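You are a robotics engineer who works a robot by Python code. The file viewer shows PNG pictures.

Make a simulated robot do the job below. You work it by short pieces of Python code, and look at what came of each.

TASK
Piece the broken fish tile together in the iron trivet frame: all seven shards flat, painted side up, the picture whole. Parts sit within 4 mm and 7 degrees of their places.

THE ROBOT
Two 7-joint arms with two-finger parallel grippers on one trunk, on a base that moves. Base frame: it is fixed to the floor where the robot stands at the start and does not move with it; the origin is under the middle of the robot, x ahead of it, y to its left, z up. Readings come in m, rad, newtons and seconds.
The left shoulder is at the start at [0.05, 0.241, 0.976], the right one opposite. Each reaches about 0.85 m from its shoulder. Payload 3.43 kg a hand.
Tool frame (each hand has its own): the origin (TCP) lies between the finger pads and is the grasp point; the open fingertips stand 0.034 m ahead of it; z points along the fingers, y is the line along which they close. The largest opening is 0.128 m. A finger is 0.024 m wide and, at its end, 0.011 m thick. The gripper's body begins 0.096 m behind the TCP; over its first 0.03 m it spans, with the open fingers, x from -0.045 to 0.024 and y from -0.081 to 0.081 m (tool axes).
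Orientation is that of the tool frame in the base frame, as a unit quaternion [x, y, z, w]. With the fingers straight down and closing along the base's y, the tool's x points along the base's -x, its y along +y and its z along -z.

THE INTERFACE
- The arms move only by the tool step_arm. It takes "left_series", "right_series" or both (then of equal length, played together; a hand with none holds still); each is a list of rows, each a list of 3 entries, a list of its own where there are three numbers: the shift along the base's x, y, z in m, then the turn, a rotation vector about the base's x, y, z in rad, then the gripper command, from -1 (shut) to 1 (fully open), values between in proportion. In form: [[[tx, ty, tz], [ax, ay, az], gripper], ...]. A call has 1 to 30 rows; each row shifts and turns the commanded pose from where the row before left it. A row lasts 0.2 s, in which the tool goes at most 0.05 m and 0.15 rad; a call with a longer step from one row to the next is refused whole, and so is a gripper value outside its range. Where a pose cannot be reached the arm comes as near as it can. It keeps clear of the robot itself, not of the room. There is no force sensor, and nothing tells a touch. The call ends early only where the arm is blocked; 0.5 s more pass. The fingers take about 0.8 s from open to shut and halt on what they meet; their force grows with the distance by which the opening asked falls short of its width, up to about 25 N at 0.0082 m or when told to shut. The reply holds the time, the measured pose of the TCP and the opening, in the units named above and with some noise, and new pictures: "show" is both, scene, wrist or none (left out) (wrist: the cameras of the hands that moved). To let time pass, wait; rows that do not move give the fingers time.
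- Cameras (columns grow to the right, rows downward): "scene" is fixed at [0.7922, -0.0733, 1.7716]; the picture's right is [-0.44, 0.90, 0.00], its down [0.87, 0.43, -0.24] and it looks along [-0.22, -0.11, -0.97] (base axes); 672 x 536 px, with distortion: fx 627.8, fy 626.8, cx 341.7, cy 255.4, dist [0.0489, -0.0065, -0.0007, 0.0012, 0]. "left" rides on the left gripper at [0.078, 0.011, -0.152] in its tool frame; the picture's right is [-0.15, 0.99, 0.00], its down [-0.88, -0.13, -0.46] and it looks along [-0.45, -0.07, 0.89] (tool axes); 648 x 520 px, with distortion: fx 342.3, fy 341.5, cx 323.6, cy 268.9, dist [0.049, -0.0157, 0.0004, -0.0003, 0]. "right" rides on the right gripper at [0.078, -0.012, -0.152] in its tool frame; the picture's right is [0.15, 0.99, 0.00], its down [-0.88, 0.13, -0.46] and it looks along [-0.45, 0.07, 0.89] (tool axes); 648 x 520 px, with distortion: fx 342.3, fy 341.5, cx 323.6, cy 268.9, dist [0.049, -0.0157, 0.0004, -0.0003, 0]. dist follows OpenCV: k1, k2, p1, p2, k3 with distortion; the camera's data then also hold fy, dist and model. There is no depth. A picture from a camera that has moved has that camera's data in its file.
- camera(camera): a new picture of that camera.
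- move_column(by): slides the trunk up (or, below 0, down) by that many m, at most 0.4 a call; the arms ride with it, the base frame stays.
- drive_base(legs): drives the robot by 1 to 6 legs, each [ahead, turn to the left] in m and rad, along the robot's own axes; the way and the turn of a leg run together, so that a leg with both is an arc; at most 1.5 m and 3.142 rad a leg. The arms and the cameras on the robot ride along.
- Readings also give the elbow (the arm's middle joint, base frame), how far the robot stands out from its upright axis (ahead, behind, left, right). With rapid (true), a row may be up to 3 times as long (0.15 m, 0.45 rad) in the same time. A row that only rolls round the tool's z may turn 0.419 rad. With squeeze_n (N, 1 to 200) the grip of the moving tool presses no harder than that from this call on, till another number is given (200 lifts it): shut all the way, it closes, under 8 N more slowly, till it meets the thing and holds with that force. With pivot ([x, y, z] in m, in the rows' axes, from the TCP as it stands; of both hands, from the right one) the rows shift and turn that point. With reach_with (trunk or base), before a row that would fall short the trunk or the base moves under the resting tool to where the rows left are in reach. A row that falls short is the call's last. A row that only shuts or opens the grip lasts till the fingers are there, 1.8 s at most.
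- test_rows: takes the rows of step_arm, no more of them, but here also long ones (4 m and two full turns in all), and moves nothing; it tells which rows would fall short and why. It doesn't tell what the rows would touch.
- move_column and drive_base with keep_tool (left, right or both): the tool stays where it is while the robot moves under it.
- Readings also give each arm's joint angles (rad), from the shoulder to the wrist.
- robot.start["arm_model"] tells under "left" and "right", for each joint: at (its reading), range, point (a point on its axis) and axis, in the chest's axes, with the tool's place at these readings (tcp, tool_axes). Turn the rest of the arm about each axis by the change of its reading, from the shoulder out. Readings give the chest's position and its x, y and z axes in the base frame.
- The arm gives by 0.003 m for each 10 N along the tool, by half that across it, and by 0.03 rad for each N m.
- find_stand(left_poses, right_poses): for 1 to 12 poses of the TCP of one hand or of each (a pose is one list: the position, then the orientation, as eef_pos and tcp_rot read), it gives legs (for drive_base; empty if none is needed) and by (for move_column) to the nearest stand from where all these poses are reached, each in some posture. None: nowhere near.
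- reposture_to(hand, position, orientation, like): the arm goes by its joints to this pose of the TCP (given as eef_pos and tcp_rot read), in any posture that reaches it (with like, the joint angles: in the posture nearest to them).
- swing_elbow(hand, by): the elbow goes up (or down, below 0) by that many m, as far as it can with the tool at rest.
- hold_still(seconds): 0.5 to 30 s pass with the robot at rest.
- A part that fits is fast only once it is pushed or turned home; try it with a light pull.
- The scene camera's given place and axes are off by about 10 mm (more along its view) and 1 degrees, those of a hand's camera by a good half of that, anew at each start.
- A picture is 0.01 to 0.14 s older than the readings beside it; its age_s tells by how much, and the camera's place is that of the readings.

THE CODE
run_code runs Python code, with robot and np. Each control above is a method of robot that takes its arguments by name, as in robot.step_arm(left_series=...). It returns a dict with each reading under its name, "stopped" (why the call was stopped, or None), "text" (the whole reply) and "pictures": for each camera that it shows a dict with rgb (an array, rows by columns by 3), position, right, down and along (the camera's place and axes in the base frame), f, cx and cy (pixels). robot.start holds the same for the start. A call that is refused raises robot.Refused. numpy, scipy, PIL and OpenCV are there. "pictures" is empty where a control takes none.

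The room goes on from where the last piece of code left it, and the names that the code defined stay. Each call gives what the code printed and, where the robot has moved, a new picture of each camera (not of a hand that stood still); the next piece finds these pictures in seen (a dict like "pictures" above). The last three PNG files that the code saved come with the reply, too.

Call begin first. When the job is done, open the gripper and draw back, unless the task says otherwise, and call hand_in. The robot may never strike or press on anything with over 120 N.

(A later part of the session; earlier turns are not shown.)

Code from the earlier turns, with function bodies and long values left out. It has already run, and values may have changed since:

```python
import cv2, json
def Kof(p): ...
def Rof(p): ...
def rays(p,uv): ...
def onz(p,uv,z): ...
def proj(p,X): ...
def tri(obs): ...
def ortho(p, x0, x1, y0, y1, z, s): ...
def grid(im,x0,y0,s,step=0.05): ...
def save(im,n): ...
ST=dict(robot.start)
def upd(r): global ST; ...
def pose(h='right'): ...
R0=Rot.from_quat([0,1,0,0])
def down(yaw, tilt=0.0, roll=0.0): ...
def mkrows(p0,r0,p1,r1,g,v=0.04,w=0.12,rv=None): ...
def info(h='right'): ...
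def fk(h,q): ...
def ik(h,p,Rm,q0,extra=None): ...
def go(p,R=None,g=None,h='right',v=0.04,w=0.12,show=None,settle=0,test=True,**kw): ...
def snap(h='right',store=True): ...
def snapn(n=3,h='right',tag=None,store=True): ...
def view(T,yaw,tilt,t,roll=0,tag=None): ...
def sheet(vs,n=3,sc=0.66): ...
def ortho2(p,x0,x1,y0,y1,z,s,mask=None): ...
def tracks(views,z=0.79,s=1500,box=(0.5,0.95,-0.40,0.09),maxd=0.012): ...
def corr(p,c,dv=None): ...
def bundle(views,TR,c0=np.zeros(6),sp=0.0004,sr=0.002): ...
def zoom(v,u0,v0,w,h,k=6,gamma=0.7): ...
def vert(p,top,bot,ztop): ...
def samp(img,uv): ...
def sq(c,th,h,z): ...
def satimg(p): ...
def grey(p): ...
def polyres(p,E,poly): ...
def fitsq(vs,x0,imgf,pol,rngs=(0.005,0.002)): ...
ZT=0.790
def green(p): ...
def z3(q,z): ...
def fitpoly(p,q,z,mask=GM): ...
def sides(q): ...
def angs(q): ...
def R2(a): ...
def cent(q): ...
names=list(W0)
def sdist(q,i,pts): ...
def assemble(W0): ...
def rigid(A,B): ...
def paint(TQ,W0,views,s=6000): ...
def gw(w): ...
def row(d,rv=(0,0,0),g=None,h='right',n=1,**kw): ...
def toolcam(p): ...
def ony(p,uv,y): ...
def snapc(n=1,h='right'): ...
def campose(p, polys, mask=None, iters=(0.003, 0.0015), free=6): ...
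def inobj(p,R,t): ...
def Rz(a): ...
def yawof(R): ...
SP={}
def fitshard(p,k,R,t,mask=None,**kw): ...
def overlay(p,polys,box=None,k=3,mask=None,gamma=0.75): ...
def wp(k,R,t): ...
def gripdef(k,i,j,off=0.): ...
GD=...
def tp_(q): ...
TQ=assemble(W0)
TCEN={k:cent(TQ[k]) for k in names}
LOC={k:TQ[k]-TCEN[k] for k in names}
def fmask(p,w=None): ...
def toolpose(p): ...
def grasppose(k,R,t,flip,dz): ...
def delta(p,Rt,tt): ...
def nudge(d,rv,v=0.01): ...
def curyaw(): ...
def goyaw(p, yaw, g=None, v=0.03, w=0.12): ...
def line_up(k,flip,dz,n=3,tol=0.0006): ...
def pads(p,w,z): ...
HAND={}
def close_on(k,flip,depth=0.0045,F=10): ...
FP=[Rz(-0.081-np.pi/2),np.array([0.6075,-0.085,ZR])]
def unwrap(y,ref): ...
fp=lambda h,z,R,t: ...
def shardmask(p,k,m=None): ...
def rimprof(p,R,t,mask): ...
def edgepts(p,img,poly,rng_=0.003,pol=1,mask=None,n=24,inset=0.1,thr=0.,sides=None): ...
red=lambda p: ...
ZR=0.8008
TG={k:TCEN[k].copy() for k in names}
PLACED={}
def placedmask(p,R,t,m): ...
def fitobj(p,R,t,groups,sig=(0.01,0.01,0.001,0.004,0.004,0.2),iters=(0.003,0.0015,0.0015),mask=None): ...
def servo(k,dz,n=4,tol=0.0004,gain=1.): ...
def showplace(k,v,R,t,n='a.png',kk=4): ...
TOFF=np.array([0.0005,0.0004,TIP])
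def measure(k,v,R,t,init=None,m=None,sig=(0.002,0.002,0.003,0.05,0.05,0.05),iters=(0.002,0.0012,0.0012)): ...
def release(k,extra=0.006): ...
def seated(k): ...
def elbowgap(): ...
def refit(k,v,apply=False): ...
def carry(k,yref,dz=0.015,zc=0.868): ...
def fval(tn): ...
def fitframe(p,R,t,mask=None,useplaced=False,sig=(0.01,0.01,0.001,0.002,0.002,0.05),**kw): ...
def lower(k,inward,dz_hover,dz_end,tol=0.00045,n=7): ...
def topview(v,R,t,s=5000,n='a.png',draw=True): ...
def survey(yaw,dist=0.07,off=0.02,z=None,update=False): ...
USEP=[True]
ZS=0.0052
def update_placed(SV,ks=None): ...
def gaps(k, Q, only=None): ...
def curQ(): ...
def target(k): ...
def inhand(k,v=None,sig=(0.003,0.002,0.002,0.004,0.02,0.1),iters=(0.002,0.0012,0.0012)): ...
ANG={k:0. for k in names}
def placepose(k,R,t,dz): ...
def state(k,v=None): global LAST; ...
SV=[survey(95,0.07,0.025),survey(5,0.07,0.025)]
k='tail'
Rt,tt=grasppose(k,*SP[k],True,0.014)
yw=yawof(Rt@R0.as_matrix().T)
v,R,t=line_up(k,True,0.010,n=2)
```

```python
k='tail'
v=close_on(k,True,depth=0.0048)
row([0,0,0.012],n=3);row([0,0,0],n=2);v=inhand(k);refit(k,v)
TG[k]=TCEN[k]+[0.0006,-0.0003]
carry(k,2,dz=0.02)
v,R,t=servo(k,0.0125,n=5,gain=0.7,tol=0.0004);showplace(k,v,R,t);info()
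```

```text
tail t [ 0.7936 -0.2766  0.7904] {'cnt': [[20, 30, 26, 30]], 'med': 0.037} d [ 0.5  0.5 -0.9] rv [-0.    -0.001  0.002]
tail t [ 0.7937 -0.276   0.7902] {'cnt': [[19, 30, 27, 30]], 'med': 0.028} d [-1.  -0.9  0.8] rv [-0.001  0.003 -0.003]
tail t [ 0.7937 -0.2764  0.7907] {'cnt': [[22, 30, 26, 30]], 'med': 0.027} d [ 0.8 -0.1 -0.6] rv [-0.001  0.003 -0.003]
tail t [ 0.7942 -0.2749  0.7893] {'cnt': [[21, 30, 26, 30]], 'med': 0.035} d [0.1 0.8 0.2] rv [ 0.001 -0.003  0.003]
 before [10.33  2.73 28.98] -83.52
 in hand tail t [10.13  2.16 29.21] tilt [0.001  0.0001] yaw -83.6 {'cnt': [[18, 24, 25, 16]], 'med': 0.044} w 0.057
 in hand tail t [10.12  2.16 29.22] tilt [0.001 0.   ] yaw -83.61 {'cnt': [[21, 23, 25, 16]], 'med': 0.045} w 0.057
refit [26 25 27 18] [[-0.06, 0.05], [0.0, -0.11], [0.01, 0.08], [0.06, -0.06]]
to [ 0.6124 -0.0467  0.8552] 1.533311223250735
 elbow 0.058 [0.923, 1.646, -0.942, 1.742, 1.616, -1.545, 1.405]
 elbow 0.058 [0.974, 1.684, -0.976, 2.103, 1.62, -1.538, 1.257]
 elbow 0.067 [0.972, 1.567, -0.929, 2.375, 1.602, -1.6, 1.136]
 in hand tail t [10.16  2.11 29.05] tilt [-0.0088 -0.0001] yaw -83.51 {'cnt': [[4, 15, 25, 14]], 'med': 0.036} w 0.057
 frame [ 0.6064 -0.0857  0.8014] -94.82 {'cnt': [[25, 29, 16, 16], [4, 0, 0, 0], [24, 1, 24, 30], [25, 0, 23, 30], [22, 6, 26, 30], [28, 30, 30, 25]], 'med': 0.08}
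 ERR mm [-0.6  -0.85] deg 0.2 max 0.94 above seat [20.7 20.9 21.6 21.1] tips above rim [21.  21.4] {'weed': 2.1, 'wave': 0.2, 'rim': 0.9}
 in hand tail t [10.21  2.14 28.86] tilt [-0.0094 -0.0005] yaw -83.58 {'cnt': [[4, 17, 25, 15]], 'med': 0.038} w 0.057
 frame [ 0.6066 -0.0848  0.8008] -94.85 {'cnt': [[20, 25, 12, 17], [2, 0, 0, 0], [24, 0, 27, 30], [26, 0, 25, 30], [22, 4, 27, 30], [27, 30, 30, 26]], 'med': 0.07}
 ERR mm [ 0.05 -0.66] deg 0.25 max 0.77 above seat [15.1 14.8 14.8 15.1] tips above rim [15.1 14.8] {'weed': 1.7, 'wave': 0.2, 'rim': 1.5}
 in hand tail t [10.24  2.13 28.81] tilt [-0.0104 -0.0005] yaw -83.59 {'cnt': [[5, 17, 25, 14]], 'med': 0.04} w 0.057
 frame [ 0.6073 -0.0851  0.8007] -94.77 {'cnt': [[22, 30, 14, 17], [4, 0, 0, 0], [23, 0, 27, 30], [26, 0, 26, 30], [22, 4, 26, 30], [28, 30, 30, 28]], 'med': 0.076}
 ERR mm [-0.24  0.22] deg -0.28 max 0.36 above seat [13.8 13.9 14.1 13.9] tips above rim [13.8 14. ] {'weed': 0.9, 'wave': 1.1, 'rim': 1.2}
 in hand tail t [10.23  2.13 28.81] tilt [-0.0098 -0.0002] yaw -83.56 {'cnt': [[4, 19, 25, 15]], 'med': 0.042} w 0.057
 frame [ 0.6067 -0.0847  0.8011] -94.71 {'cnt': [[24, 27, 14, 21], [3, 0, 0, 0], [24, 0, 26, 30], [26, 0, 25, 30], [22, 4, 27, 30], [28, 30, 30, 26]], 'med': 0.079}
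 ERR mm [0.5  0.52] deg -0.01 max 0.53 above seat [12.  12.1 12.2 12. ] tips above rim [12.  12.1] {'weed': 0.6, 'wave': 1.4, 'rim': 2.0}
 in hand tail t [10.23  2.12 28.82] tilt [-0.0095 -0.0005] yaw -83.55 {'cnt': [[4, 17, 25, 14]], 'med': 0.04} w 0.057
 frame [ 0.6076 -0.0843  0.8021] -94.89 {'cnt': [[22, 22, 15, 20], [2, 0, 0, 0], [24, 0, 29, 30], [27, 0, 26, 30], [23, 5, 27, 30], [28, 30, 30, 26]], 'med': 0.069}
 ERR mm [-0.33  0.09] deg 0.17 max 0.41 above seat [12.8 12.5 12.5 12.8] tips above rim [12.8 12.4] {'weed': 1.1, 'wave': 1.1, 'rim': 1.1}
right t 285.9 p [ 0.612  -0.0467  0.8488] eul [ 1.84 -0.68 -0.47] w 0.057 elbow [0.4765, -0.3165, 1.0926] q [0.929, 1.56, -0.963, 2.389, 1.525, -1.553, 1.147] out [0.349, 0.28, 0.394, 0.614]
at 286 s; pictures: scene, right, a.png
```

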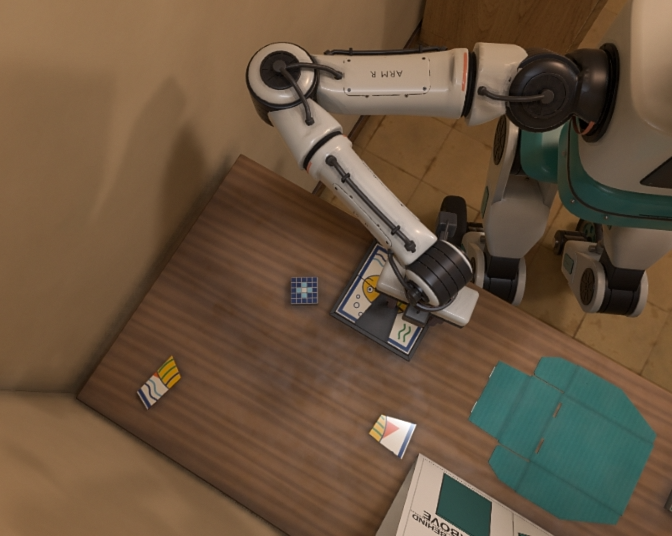

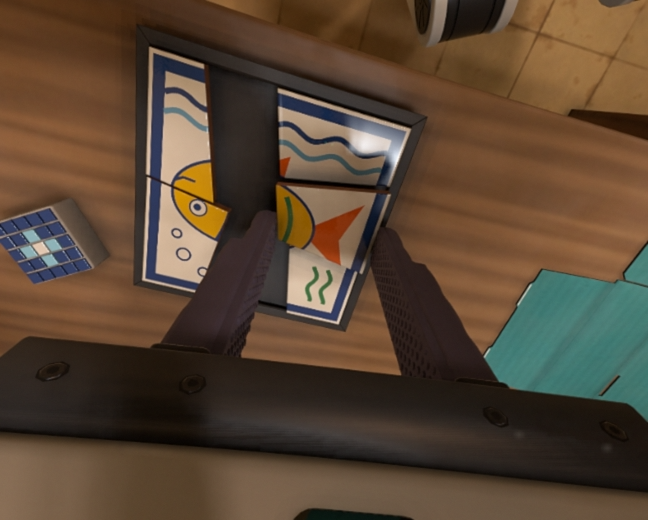

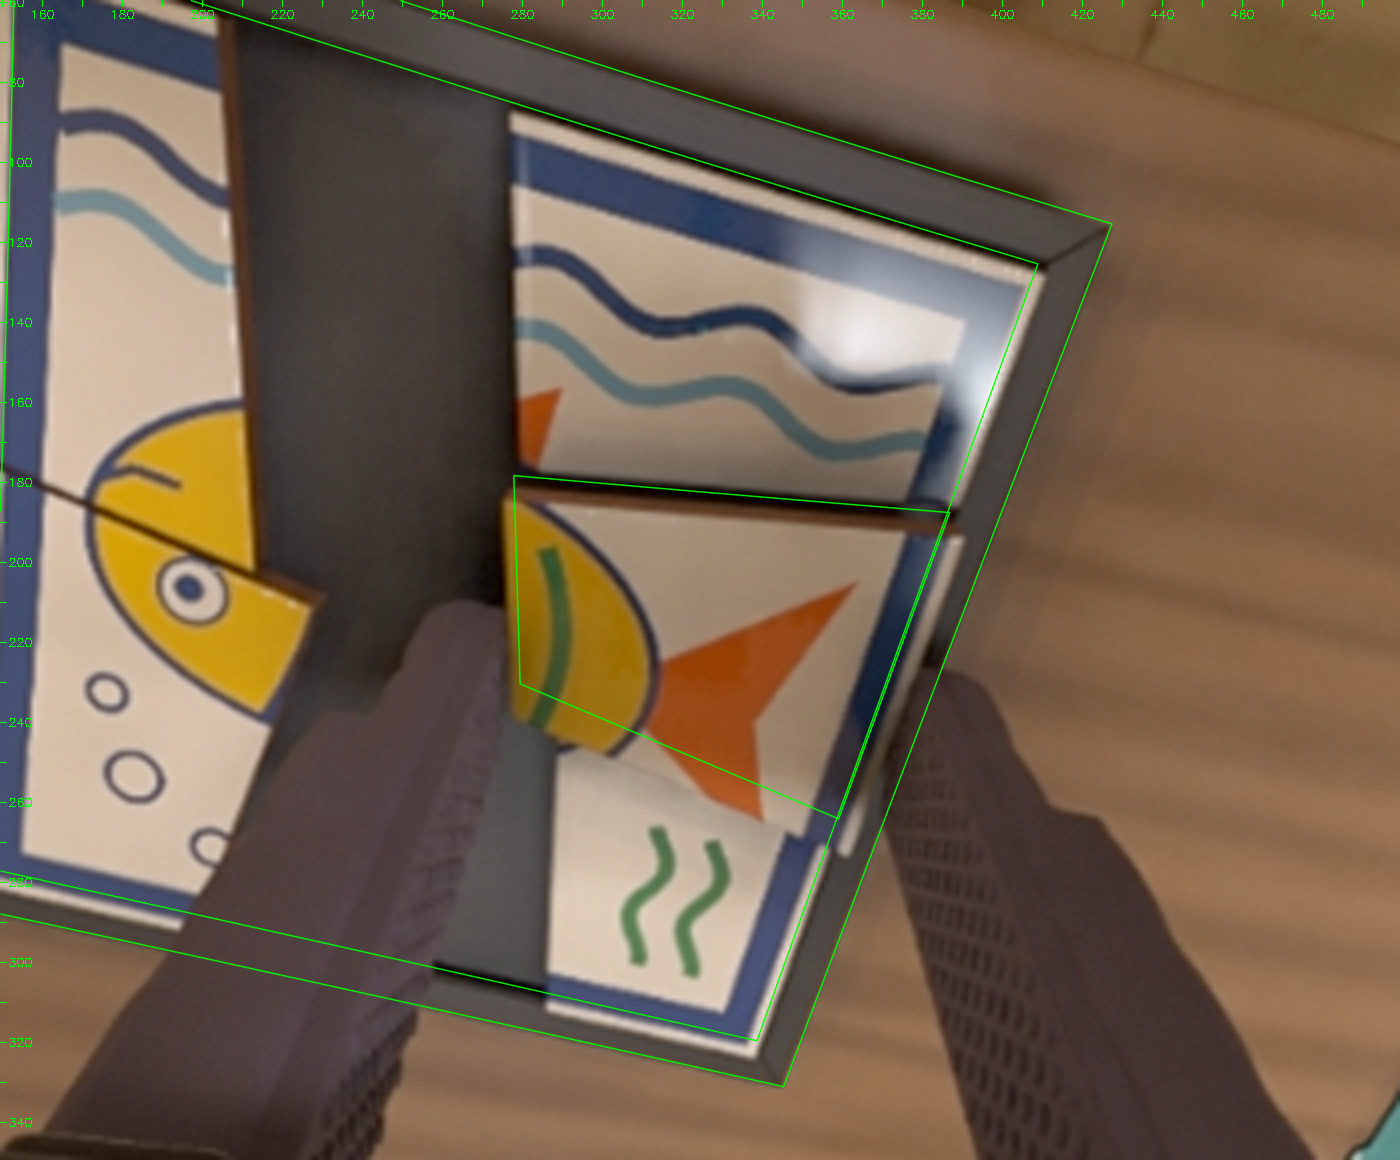

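```python
H0={'tail':(Rz(np.radians(-83.61))@np.diag([1.,-1,-1]),np.array([10.12,2.16,29.22])/1000)}
def state(k,v=None):
    if v is None:v=snapc()
    HAND[k]=H0[k]
    m=255-cv2.erode(255-fmask(v),np.ones((5,5),np.uint8))
    Rm,tm,inf=fitshard(toolcam(v),k,*H0[k],mask=m,sig=(0.002,0.002,0.002,0.01,0.02,0.05),iters=(0.0015,0.001,0.001))
    slip=(proj(toolcam(v),wp(k,Rm,tm))-proj(toolcam(v),wp(k,*H0[k])))
    m=shardmask(v,k)
    R,t,inf=fitframe(v,*FP,mask=m,useplaced=USEP[0],iters=(0.004,0.002,0.0015,0.0015))
    FP[0]=Rz(yawof(R));FP[1]=np.r_[t[:2],ZR]
    Rt,tt=toolpose(v);Rh,th=HAND[k];Rs=R.T@Rt@Rh;ts=R.T@(Rt@th+tt-t)
    top=wp(k,Rs,ts);err=top[:,:2]-(LOC[k]@R2(ANG[k]).T+TG[k])
    tips=(np.array([[x,s*(v['w']/2+y),0] for s in(-1,1) for x in(-.012,.012) for y in (0,.011)])+TOFF)@Rt.T+tt;tips=(tips-t)@R
    Q=curQ();Q[k]=top[:,:2];g=gaps(k,Q,list(PLACED));gm={}
    for b,x in g: gm[b]=min(gm.get(b,9),round(float(x)*1000,1))
    print('slip px',np.abs(slip).max().round(1),'frame',t.round(4),inf['med'],'ERR',((ts[:2]-TG[k])*1000).round(2),'deg',round(np.degrees(yawof(Rs)-ANG[k]),2),'h',((top[:,2]-ZS)*1000).round(1),'tips',(np.array([tips[:4,2].min(),tips[4:,2].min()])*1000).round(1),gm)
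    global LAST;LAST=(Rs,ts,tips,gm,np.abs(slip).max())
    return v,R,t,np.abs(err).max(),ts[2]-ZS
def descend(k,dz,step=0.0025,mingap=0.45,maxn=16,gain=0.5):
    stall=0;hp=None
    for i in range(maxn):
        v,R,t,e,h=state(k);gm=LAST[3]
        if LAST[4]>2.0: print('SLIP');break
        if hp is not None and hp[1]>0.0015 and hp[0]-h<0.0004:
            print('STALL');nudge([0,0,hp[1]+0.001],[0,0,0]);break
        ok=min(x for b,x in gm.items() if b!='rim' or h<0.009)>=mingap
        if ok and abs(h-dz)<0.0006: print('there');return True,v,R,t
        d,rv=delta(v,*placepose(k,R,t,dz));zz=np.clip(d[2],-step,step) if ok or h<dz else 0.
        nudge([d[0]*gain,d[1]*gain,zz],rv*gain,v=0.004);hp=(h,-zz)
    return False,v,R,t
v,R,t=servo(k,0.012,n=4,gain=0.6,tol=0.0004)
ok,v,R,t=descend(k,0.0012)
```

```text
slip px 0.2 frame [ 0.6076 -0.0843  0.8021] 0.073 ERR [-0.38  0.2 ] deg 0.23 h [12.6 12.4 11.8 12.3] tips [12.8 12.4] {'weed': 1.0, 'wave': 1.2, 'rim': 1.1}
slip px 0.2 frame [ 0.6078 -0.0851  0.8007] 0.087 ERR [0.93 0.08] deg -0.26 h [11.4 11.7 11.3 11.2] tips [11.7 11.9] {'weed': 0.8, 'wave': 0.8, 'rim': 2.3}
slip px 0.2 frame [ 0.6069 -0.0849  0.8007] 0.076 ERR [-0.22 -0.25] deg 0.25 h [11.5 11.4 11.5 11.6] tips [11.9 11.8] {'weed': 1.4, 'wave': 0.7, 'rim': 1.2}
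slip px 0.2 frame [ 0.6069 -0.0849  0.8007] 0.072 ERR [-0.23 -0.24] deg 0.25 h [11.5 11.4 11.5 11.6] tips [11.9 11.8] {'weed': 1.4, 'wave': 0.7, 'rim': 1.2}
slip px 0.2 frame [ 0.6073 -0.0856  0.8012] 0.082 ERR [-0.17 -0.19] deg 0.22 h [9.4 9.4 9.4 9.5] tips [9.8 9.8] {'weed': 1.3, 'wave': 0.8, 'rim': 1.3}
slip px 0.2 frame [ 0.6087 -0.0856  0.8015] 0.071 ERR [0.04 1.2 ] deg -0.26 h [7.3 7.2 7.2 7.3] tips [7.7 7.6] {'weed': -0.1, 'wave': 2.0, 'rim': 1.5}
slip px 0.2 frame [ 0.6064 -0.0866  0.8012] 0.08 ERR [-0.26 -0.26] deg -0.23 h [7.1 7.  7.1 7.1] tips [7.5 7.5] {'weed': 1.4, 'wave': 0.7, 'rim': 1.2}
slip px 0.3 frame [ 0.6073 -0.0851  0.8015] 0.068 ERR [ 0.41 -0.52] deg 0.2 h [4.  4.2 3.8 3.8] tips [4.3 4.4] {'weed': 1.6, 'wave': 0.3, 'rim': 1.9}
slip px 0.2 frame [ 0.6063 -0.0853  0.8015] 0.084 ERR [-0.4   0.02] deg 0.23 h [4.7 4.7 4.7 4.7] tips [5.1 5.1] {'weed': 1.2, 'wave': 1.0, 'rim': 1.0}
slip px 0.8 frame [ 0.6064 -0.0857  0.8008] 0.078 ERR [-0.56  0.03] deg 0.24 h [2.6 2.6 2.6 2.7] tips [3. 3.] {'weed': 1.2, 'wave': 1.0, 'rim': 0.9}
slip px 0.4 frame [ 0.6067 -0.0852  0.8001] 0.069 ERR [ 0.92 -0.38] deg -0.28 h [1.4 1.3 1.3 1.5] tips [1.9 1.7] {'weed': 1.3, 'wave': 0.3, 'rim': 2.3}
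slip px 0.3 frame [ 0.6065 -0.0854  0.8018] 0.076 ERR [-0.46 -0.01] deg -0.26 h [1.3 1.3 1.3 1.3] tips [1.7 1.7] {'weed': 1.2, 'wave': 0.9, 'rim': 1.0}
there
at 293 s; pictures: scene, right
```

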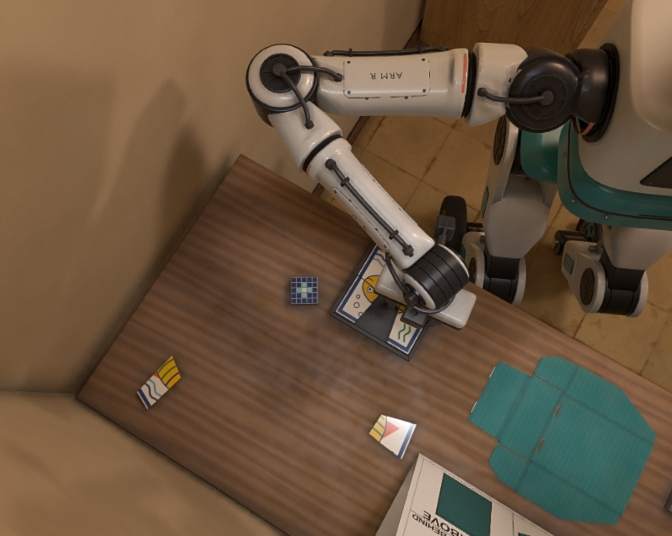

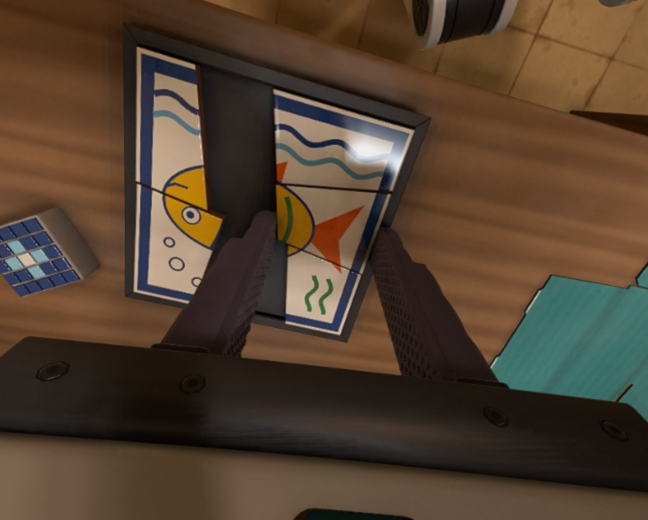

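```python
release('tail');PLACED['tail']=(Rz(0),np.r_[TCEN['tail']+[0.0001,-0.0003],ZS])
SV=[survey(5,0.07,0.025),survey(95,0.07,0.025)];update_placed(SV);print(elbowgap())
save(np.hstack([topview(*s,n=None) for s in SV]),'b.png')
for k in ('fin','belly'): target(k)
k='fin';Rt,tt=grasppose(k,*SP[k],False,0.014);yw=yawof(Rt@R0.as_matrix().T);print(tt,np.degrees(yw))
goyaw([0.76,-0.06,0.90],yw,g=gw(GD[k]['w']+0.024));va=snapc();goyaw([0.70,-0.02,0.92],np.radians(30));vb=snapc()
save(np.hstack([va['rgb'],vb['rgb']]),'a.png')
```

```text
opened 0.0626
frame [ 0.6064 -0.0856  0.8025] -94.96 {'cnt': [[28, 23, 29, 30], [9, 0, 14, 0]], 'med': 0.056}
  seated wave err mm [-0.66 -0.35] deg -0.07 top z [2.6 3.  4.9 4.9] {'cnt': [[25, 27, 30, 30]], 'med': 0.035}
  seated weed err mm [ 0.14 -0.72] deg -0.04 top z [5.1 5.3 5.2 5. ] {'cnt': [[30, 25, 29, 30]], 'med': 0.037}
  seated head err mm [ 0.01 -0.39] deg -0.55 top z [4.9 4.6 4.9 5.3] {'cnt': [[26, 22, 25, 17]], 'med': 0.055}
  seated glare err mm [ 0.01 -0.29] deg -0.18 top z [5.1 4.9 4.6 4.7] {'cnt': [[25, 30, 30, 25]], 'med': 0.024}
  seated tail err mm [ 0.16 -0.46] deg -0.01 top z [3.4 4.2 4.9 3.6] {'cnt': [[26, 30, 27, 30]], 'med': 0.057}
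frame [ 0.6064 -0.0843  0.8012] -94.88 {'cnt': [[30, 28, 23, 29], [4, 0, 13, 0]], 'med': 0.055}
  seated wave err mm [-0.42 -0.07] deg -0.19 top z [4.2 4.9 5.4 5.1] {'cnt': [[23, 28, 30, 30]], 'med': 0.051}
  seated weed err mm [-0.04 -0.32] deg -0.05 top z [4.5 4.8 4.9 4.5] {'cnt': [[28, 28, 27, 3]], 'med': 0.044}
  seated head err mm [ 0.19 -0.33] deg -0.44 top z [5.2 4.7 3.1 3.6] {'cnt': [[30, 27, 26, 29]], 'med': 0.055}
  seated glare err mm [ 0.1  -0.15] deg -0.23 top z [5.6 5.  5.  5.5] {'cnt': [[30, 30, 30, 30]], 'med': 0.032}
  seated tail err mm [-0.12 -0.62] deg -0.35 top z [3.  4.2 4.1 2.7] {'cnt': [[28, 30, 25, 30]], 'med': 0.044}
wave [([-0.51, -0.25], np.float64(0.08)), ([-0.35, 0.09], np.float64(-0.01))]
weed [([0.14, -0.74], np.float64(-0.05)), ([0.11, -0.32], np.float64(-0.18))]
head [([0.05, -0.42], np.float64(-0.5)), ([0.19, -0.26], np.float64(-0.48))]
glare [([-0.03, -0.27], np.float64(-0.2)), ([0.1, -0.15], np.float64(-0.19))]
tail [([0.34, -0.65], np.float64(-0.21)), ([0.41, -0.47], np.float64(-0.19))]
0.063
fin target offset [ 0.15 -0.28] -0.01 [('weed', np.float64(1.5)), ('weed', np.float64(1.8)), ('head', np.float64(2.0)), ('head', np.float64(1.2)), ('belly', np.float64(1.2)), ('belly', np.float64(1.3)), ('tail', np.float64(2.1)), ('tail', np.float64(2.2)), ('rim', np.float64(1.0)), ('rim', np.float64(1.4))]
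belly target offset [ 0.07 -0.01] -0.17 [('glare', np.float64(1.4)), ('glare', np.float64(1.6)), ('wave', np.float64(2.1)), ('wave', np.float64(1.9)), ('tail', np.float64(1.5)), ('tail', np.float64(1.4)), ('fin', np.float64(1.6)), ('fin', np.float64(1.3)), ('head', np.float64(1.0)), ('head', np.float64(1.1)), ('rim', np.float64(0.9)), ('rim', np.float64(0.9))]
[ 0.79712089 -0.00336012  0.838     ] 89.8965745184526
at 308 s; pictures: scene, right, b.png, a.png
```

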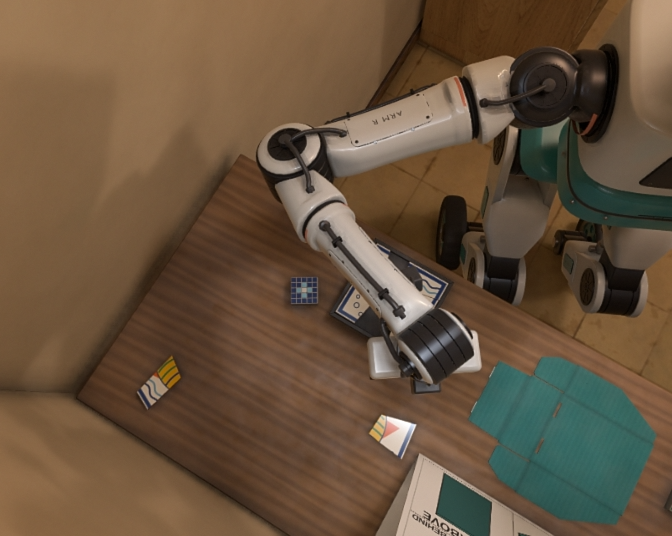

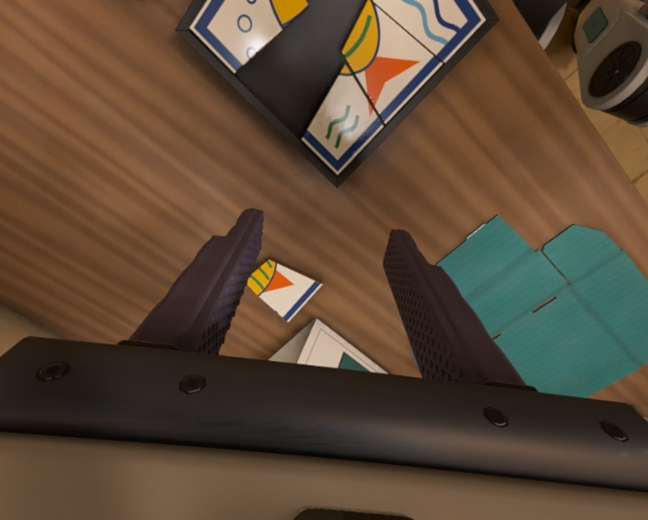

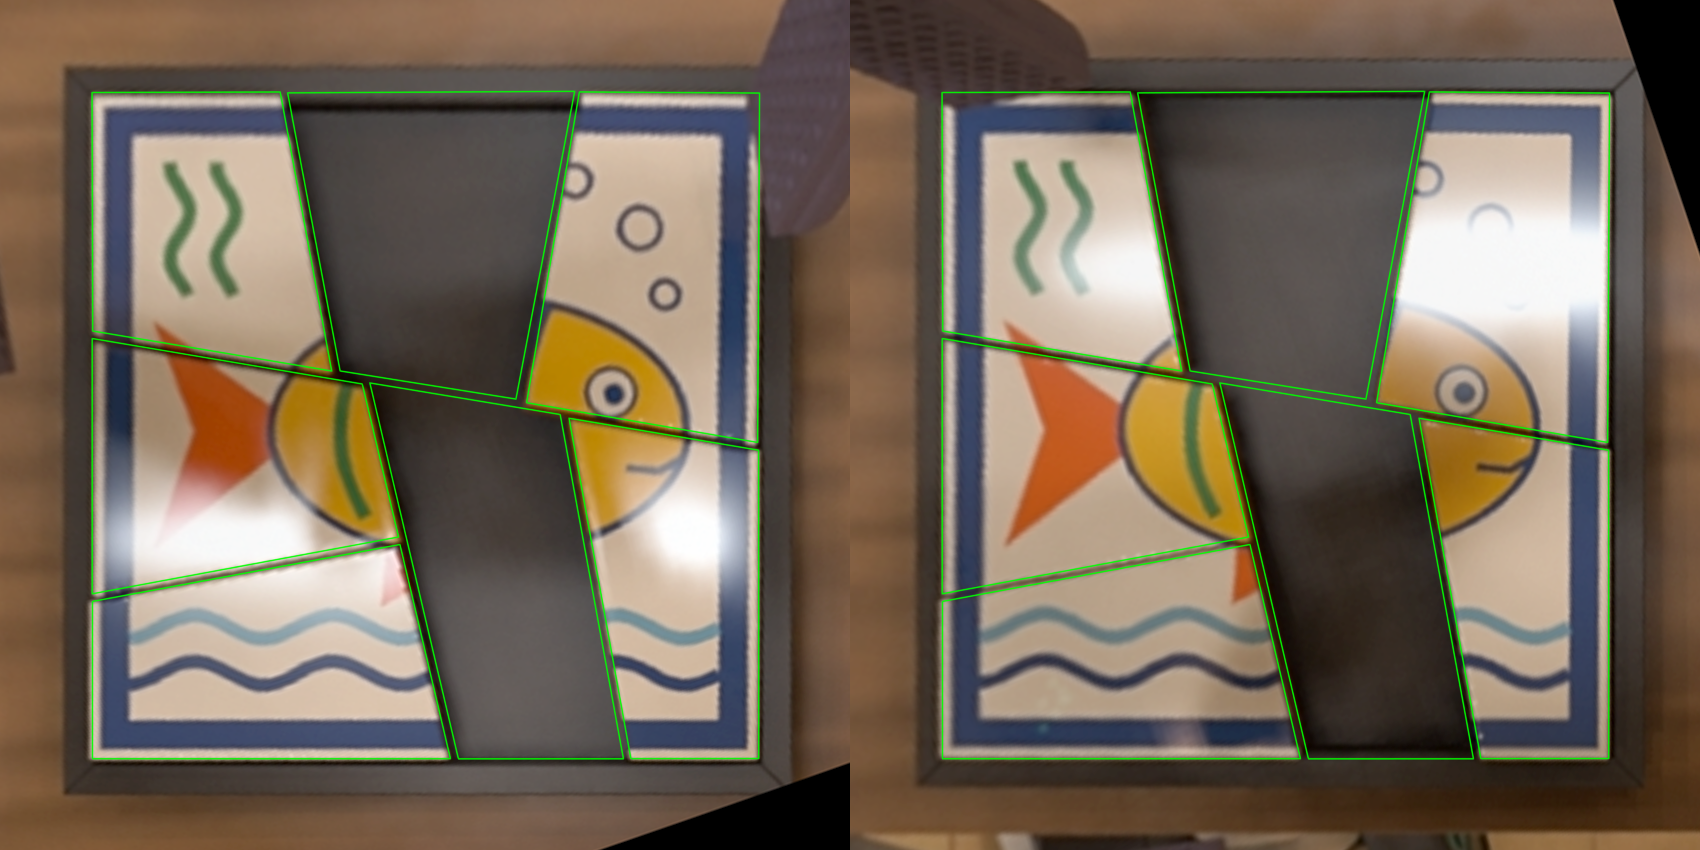

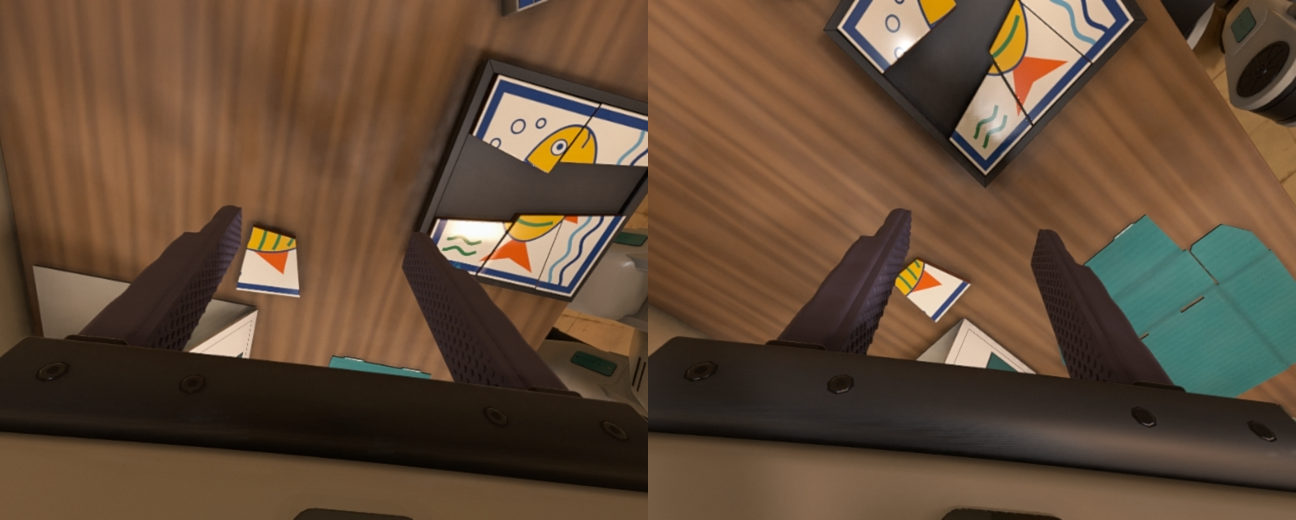

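```python
print(tri([(va,(257,307)),(vb,(316,317))]),onz(va,[(33,266),(257,307)],0.78))
def plane(p,a,b):
    d=rays(p,[a,b]);n=np.cross(d[0],d[1]);return n/np.linalg.norm(n)
d=np.cross(plane(va,(257,307),(187,352)),plane(vb,(316,317),(297,362)));d/=d[2];print('edge dir per unit z',d)
for z in (0.82,0.87,0.91,0.95,1.0): print(z,(onz(va,(257,307),0.78)[0]+d*(z-0.78)).round(3))
```

```text
(array([0.8065074 , 0.05319842, 0.78378057]), [array([-0.5,  0.7]), array([-0.2, -0.7])]) [[1.00029614 0.04057748 0.78      ]
 [0.80659888 0.05500034 0.78      ]]
edge dir per unit z [ 0.5384768  -0.03952417  1.        ]
0.82 [0.828 0.053 0.82 ]
0.87 [0.855 0.051 0.87 ]
0.91 [0.877 0.05  0.91 ]
0.95 [0.898 0.048 0.95 ]
1.0 [0.925 0.046 1.   ]
at 308 s; pictures: none, as the robot has not moved
```

```python
k='fin';Rt,tt=grasppose(k,*SP[k],False,0.014);yw=yawof(Rt@R0.as_matrix().T)
goyaw([0.75,-0.04,0.89],yw,g=gw(GD[k]['w']+0.018));goyaw(tt+[0,-0.01,0.02],yw,v=0.015);goyaw(tt,yw,v=0.01)
v,R,t=line_up(k,False,0.010,n=2)
q,n,e=fitpoly(inobj(v,R,t),LOC[k],0,mask=fmask(v));print('shape',n,((q-LOC[k])*1000).round(2).tolist())
save(overlay(v,[wp(k,R,t)]+pads(v,v['w'],ZT),k=5),'b.png')
v=close_on(k,False,depth=0.0042)
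row([0,0,0.006],n=3);row([0,0,0],n=2);v=inhand(k);upd(robot.hold_still(seconds=4));v=inhand(k);refit(k,v)
save(overlay(toolcam(v),[wp(k,*HAND[k])],k=5),'a.png')
```

```text
fin t [0.7982 0.0054 0.7912] {'cnt': [[30, 20, 30, 27]], 'med': 0.077} d [ 0.7 -2.5 -3.8] rv [-0.004  0.002 -0.001]
fin t [0.7977 0.0047 0.7897] {'cnt': [[29, 19, 30, 27]], 'med': 0.064} d [0.3 0.3 1.1] rv [-0.002  0.002  0.001]
shape [30 28 30 27] [[0.02, 0.14], [0.02, -0.15], [-0.24, 0.0], [-0.03, 0.0]]
fin t [0.7981 0.007  0.7904] {'cnt': [[30, 19, 30, 27]], 'med': 0.061} d [0.2 0.3 0.6] rv [-0.     0.002  0.   ]
fin t [0.798  0.0065 0.7905] {'cnt': [[30, 18, 30, 27]], 'med': 0.055} d [0.8 0.6 0.4] rv [ 0.001 -0.006  0.001]
fin t [0.7975 0.0065 0.7905] {'cnt': [[30, 18, 30, 27]], 'med': 0.047} d [ 0.2 -0.1  0. ] rv [-0.002  0.003  0.001]
 before [-9.350e+00  2.000e-02  2.976e+01] -90.15
 in hand fin t [-9.3  -0.26 29.37] tilt [-0.0031  0.0004] yaw -90.0 {'cnt': [[28, 7, 30, 22]], 'med': 0.048} w 0.0467
 in hand fin t [-9.35 -0.26 29.41] tilt [-0.0043 -0.    ] yaw -90.02 {'cnt': [[25, 6, 30, 22]], 'med': 0.054} w 0.0467
 in hand fin t [-9.38 -0.25 29.47] tilt [-0.0031 -0.0002] yaw -90.01 {'cnt': [[27, 8, 30, 22]], 'med': 0.06} w 0.0467
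refit [28 13 30 24] [[0.01, 0.09], [-0.82, 0.09], [1.57, 0.07], [-0.05, -0.06]]
at 324 s; pictures: scene, right, b.png, a.png
```

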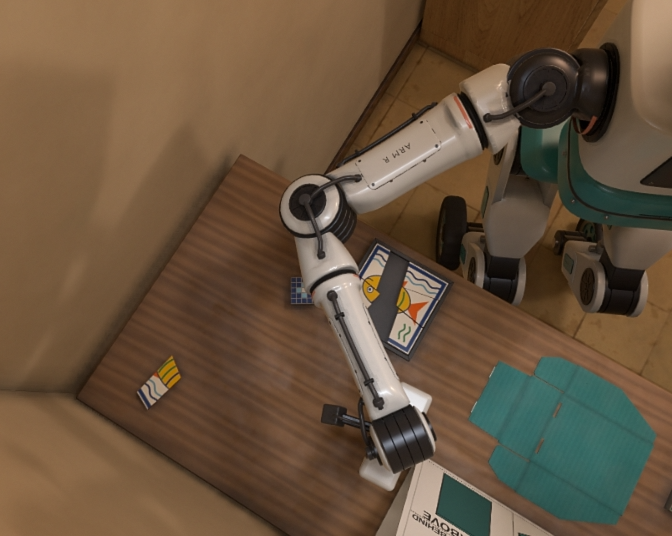

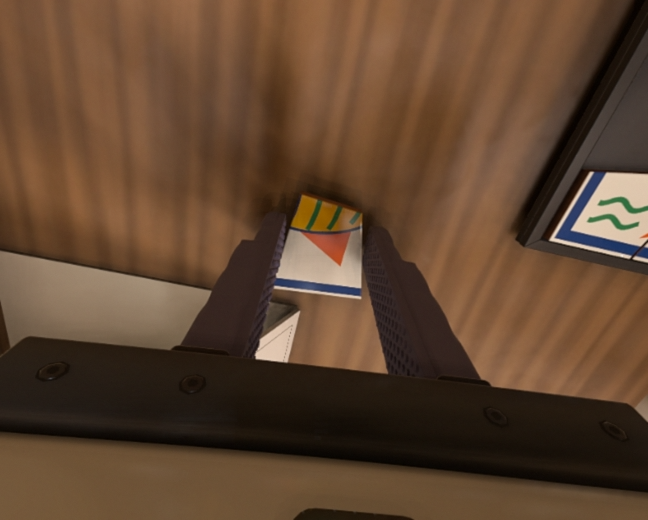

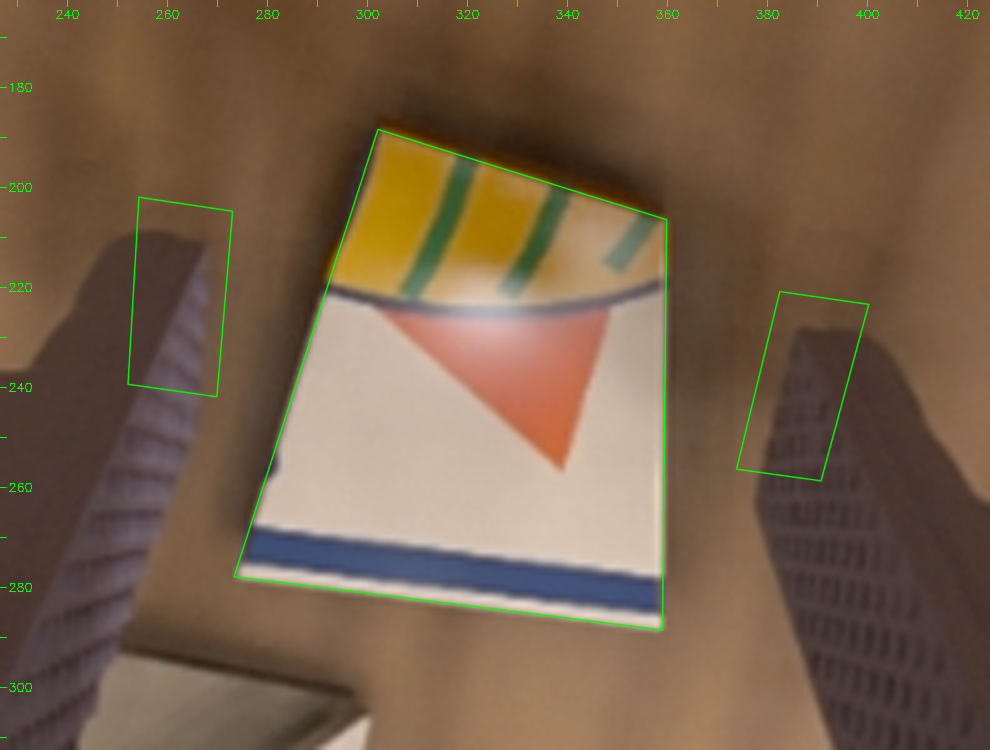

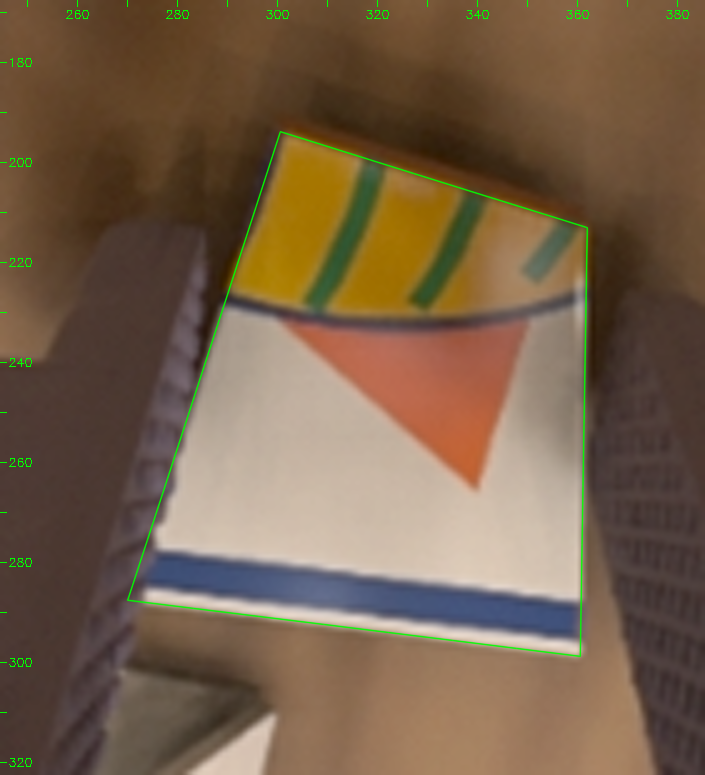

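```python
def xline(a,b,c,d):
    s=np.linalg.solve(np.c_[b-a,c-d],c-a);return a+s[0]*(b-a)
q=TQ['fin'].copy();hq=TQ['head'];tdir=(hq[2]-hq[1])/np.linalg.norm(hq[2]-hq[1]);nn=np.array([tdir[1],-tdir[0]])
A,B=hq[1]+nn*0.0014,hq[2]+nn*0.0014
q1=xline(q[0],q[1],A,B);q2=xline(q[2],q[3],A,B);print((q1-q[1])*1000,(q2-q[2])*1000)
q[1]=q1;q[2]=q2;TQ['fin']=q;LOC['fin']=q-TCEN['fin']
k='fin';v=inhand(k,v,sig=(0.001,0.001,0.0005,0.003,0.004,0.01));save(overlay(toolcam(v),[wp(k,*HAND[k])],k=5),'b.png')
H0[k]=HAND[k];target(k)
TG[k]=TCEN[k]+[0.0001,-0.0006]
go(pose()[0]+[-0.01,-0.02,0.025],v=0.01)
carry(k,-5,dz=0.02)
v,R,t=servo(k,0.0125,n=6,gain=0.65,tol=0.0004);showplace(k,v,R,t);info()
```

```text
[ 0.82385403 -0.13167005] [-0.464318   -0.00259323]
 in hand fin t [-9.63 -0.1  30.02] tilt [0.0017 0.001 ] yaw -89.94 {'cnt': [[26, 5, 30, 22]], 'med': 0.049} w 0.0467
fin target offset [ 0.08 -0.25] -0.35 [('weed', np.float64(1.6)), ('weed', np.float64(1.6)), ('head', np.float64(1.4)), ('head', np.float64(1.5)), ('belly', np.float64(1.2)), ('belly', np.float64(1.2)), ('tail', np.float64(2.2)), ('tail', np.float64(2.3)), ('rim', np.float64(1.2)), ('rim', np.float64(1.2))]
to [ 0.6357 -0.0882  0.856 ] -4.8211962686996515
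 elbow 0.121 [1.019, 1.241, -0.878, 1.89, 1.461, -1.787, -0.091]
 elbow 0.084 [0.922, 1.457, -0.848, 2.098, 1.55, -1.67, 0.497]
 elbow 0.055 [0.871, 1.674, -0.866, 2.267, 1.627, -1.534, 1.056]
slip px 0.3 frame [ 0.6068 -0.0855  0.8008] 0.065 ERR [-0.23 -2.34] deg -0.06 h [19.3 19.2 19.4 19.5] tips [20.5 20.6] {'weed': 0.7, 'head': 1.0, 'tail': -0.5, 'rim': 3.7}
slip px 0.3 frame [ 0.606  -0.0838  0.8009] 0.066 ERR [-1.1  -1.06] deg -0.08 h [15.1 15.1 15.2 15.2] tips [16.3 16.4] {'weed': 0.1, 'head': 2.1, 'tail': 0.6, 'rim': 2.5}
slip px 0.3 frame [ 0.6067 -0.0847  0.8013] 0.061 ERR [ 0.03 -0.07] deg -0.08 h [13.3 13.3 13.4 13.5] tips [14.5 14.6] {'weed': 1.4, 'head': 1.1, 'tail': 1.8, 'rim': 1.5}
slip px 0.3 frame [ 0.6067 -0.0846  0.8014] 0.058 ERR [ 0.15 -0.23] deg -0.08 h [13.3 13.3 13.5 13.5] tips [14.5 14.6] {'weed': 1.5, 'head': 1.0, 'tail': 1.6, 'rim': 1.6}
slip px 0.3 frame [ 0.6069 -0.0858  0.8009] 0.056 ERR [ 0.29 -0.22] deg 0.4 h [12.2 12.5 12.2 11.9] tips [13.5 13.3] {'weed': 1.4, 'head': 0.6, 'tail': 1.6, 'rim': 1.4}
slip px 0.3 frame [ 0.6056 -0.0854  0.8002] 0.063 ERR [-0.36  0.72] deg -0.08 h [12.  11.9 12.1 12.1] tips [13.2 13.3] {'weed': 1.2, 'head': 1.6, 'tail': 2.5, 'rim': 0.7}
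right t 335.9 p [ 0.6364 -0.0891  0.8474] eul [-4.93  0.    0.  ] w 0.0467 elbow [0.4499, -0.321, 1.112] q [0.833, 1.672, -0.906, 2.267, 1.578, -1.473, 1.054] out [0.351, 0.28, 0.394, 0.615]
at 336 s; pictures: scene, right, b.png, a.png
```

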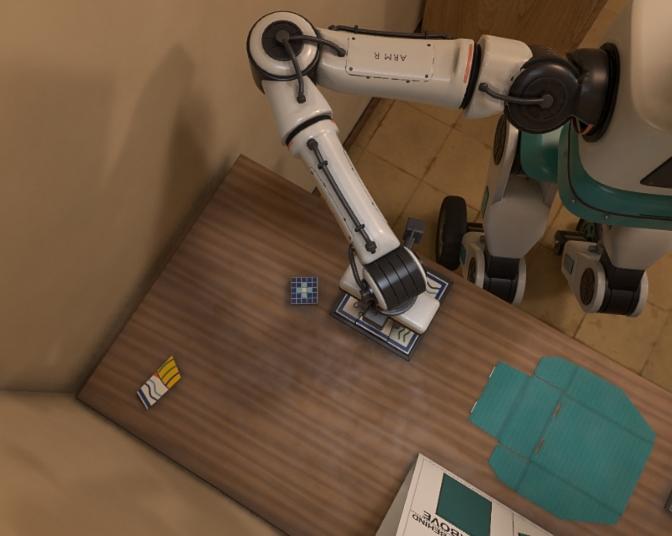

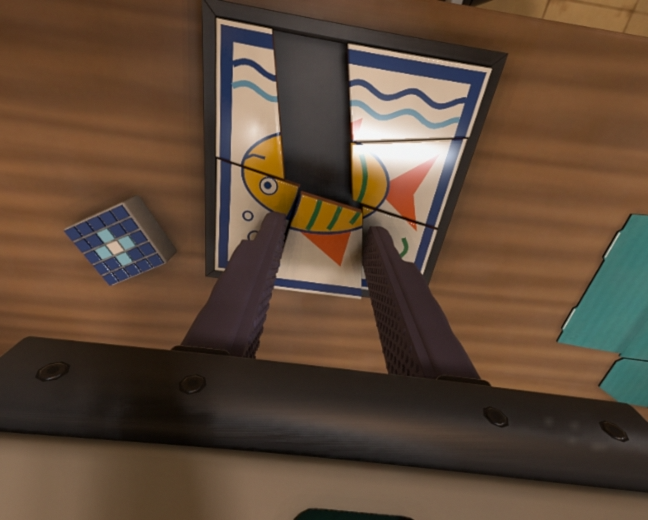

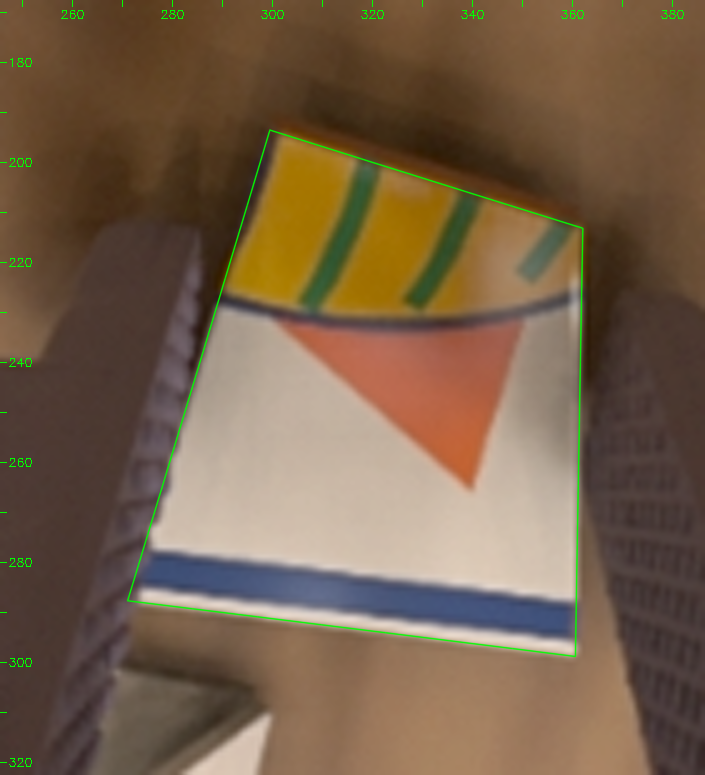

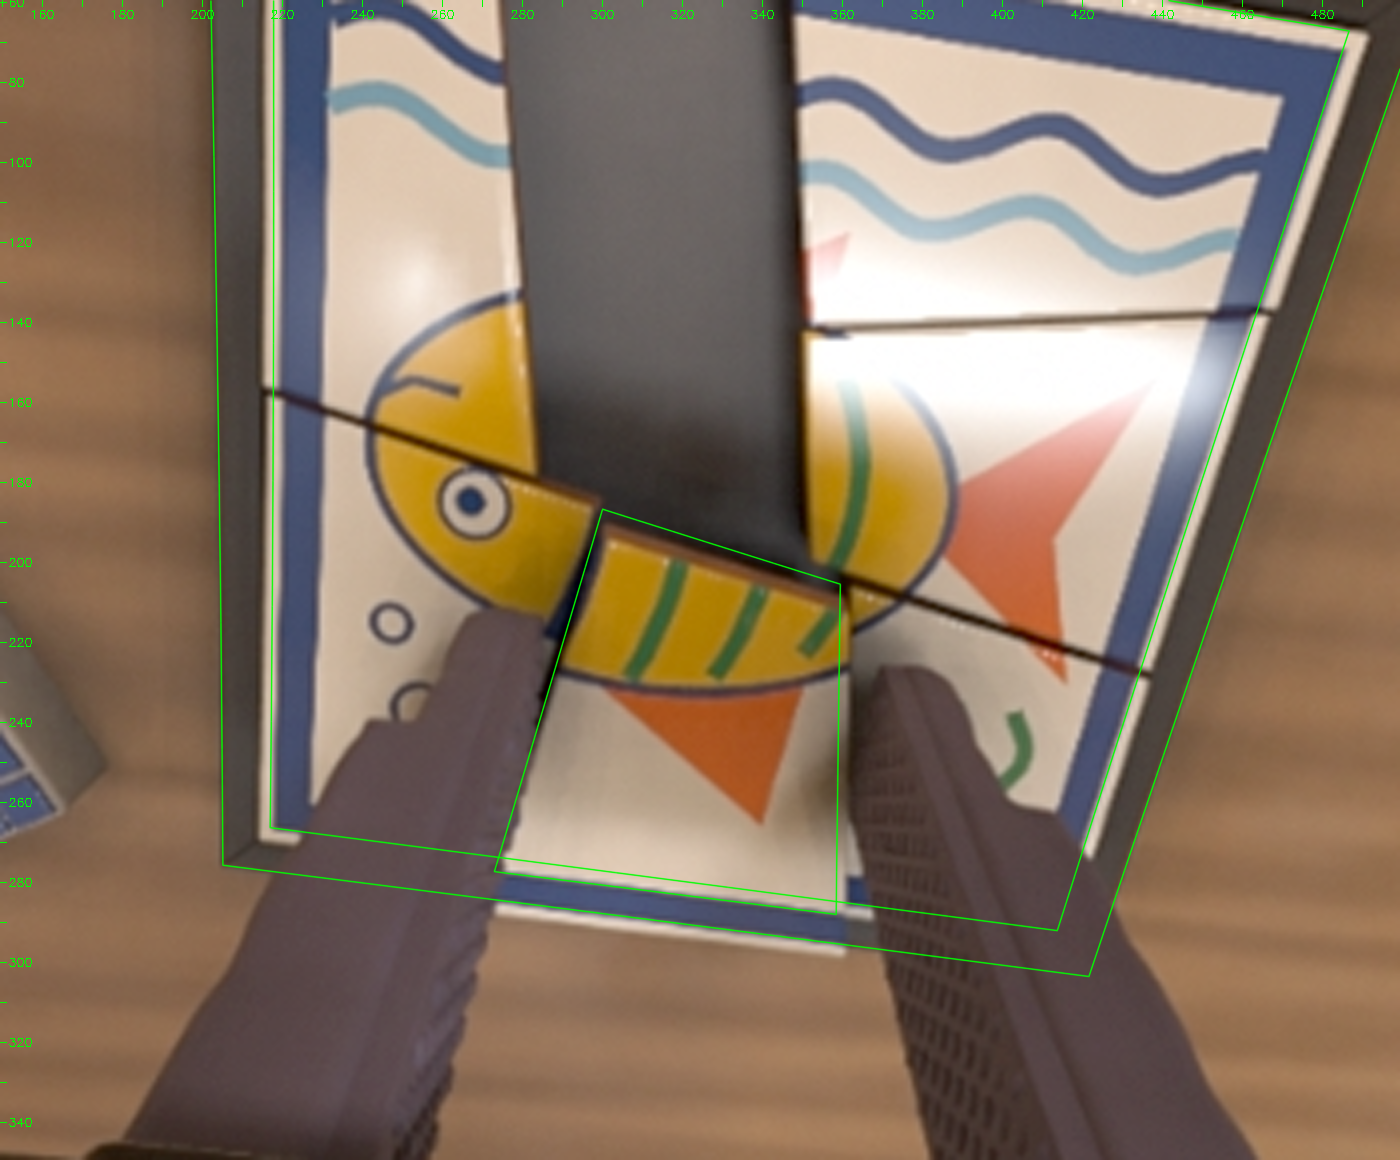

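```python
k='fin';ANG[k]=np.radians(-0.3);TG[k]=TCEN[k]+[0.00008,-0.0004]
ok,v,R,t=descend(k,0.0048,mingap=0.6)
if ok and max(np.abs(LAST[1][:2]-TG[k]))>0.0004: v,R,t=servo(k,0.0048,n=5,gain=0.45,tol=0.0005)
```

```text
slip px 0.3 frame [ 0.6056 -0.0854  0.8002] 0.059 ERR [-0.34  0.52] deg 0.22 h [12.  11.9 12.1 12.1] tips [13.2 13.3] {'weed': 1.2, 'head': 1.6, 'tail': 2.5, 'rim': 0.7}
slip px 0.2 frame [ 0.6076 -0.0855  0.8016] 0.067 ERR [-0.23  0.55] deg 0.19 h [9.8 9.8 9.9 9.9] tips [11.  11.1] {'weed': 1.3, 'head': 1.5, 'tail': 2.5, 'rim': 0.7}
slip px 0.3 frame [ 0.6078 -0.0848  0.801 ] 0.059 ERR [ 0.19 -0.43] deg 0.23 h [7.6 7.6 7.7 7.7] tips [8.8 8.9] {'weed': 1.5, 'head': 0.9, 'tail': 1.6, 'rim': 1.6}
slip px 0.3 frame [ 0.6061 -0.0852  0.8014] 0.057 ERR [-0.    0.39] deg -0.17 h [4.7 4.5 4.4 4.6] tips [5.6 5.9] {'weed': 1.6, 'head': 1.5, 'tail': 2.5, 'rim': 0.8}
there
at 338 s; pictures: scene, right
```

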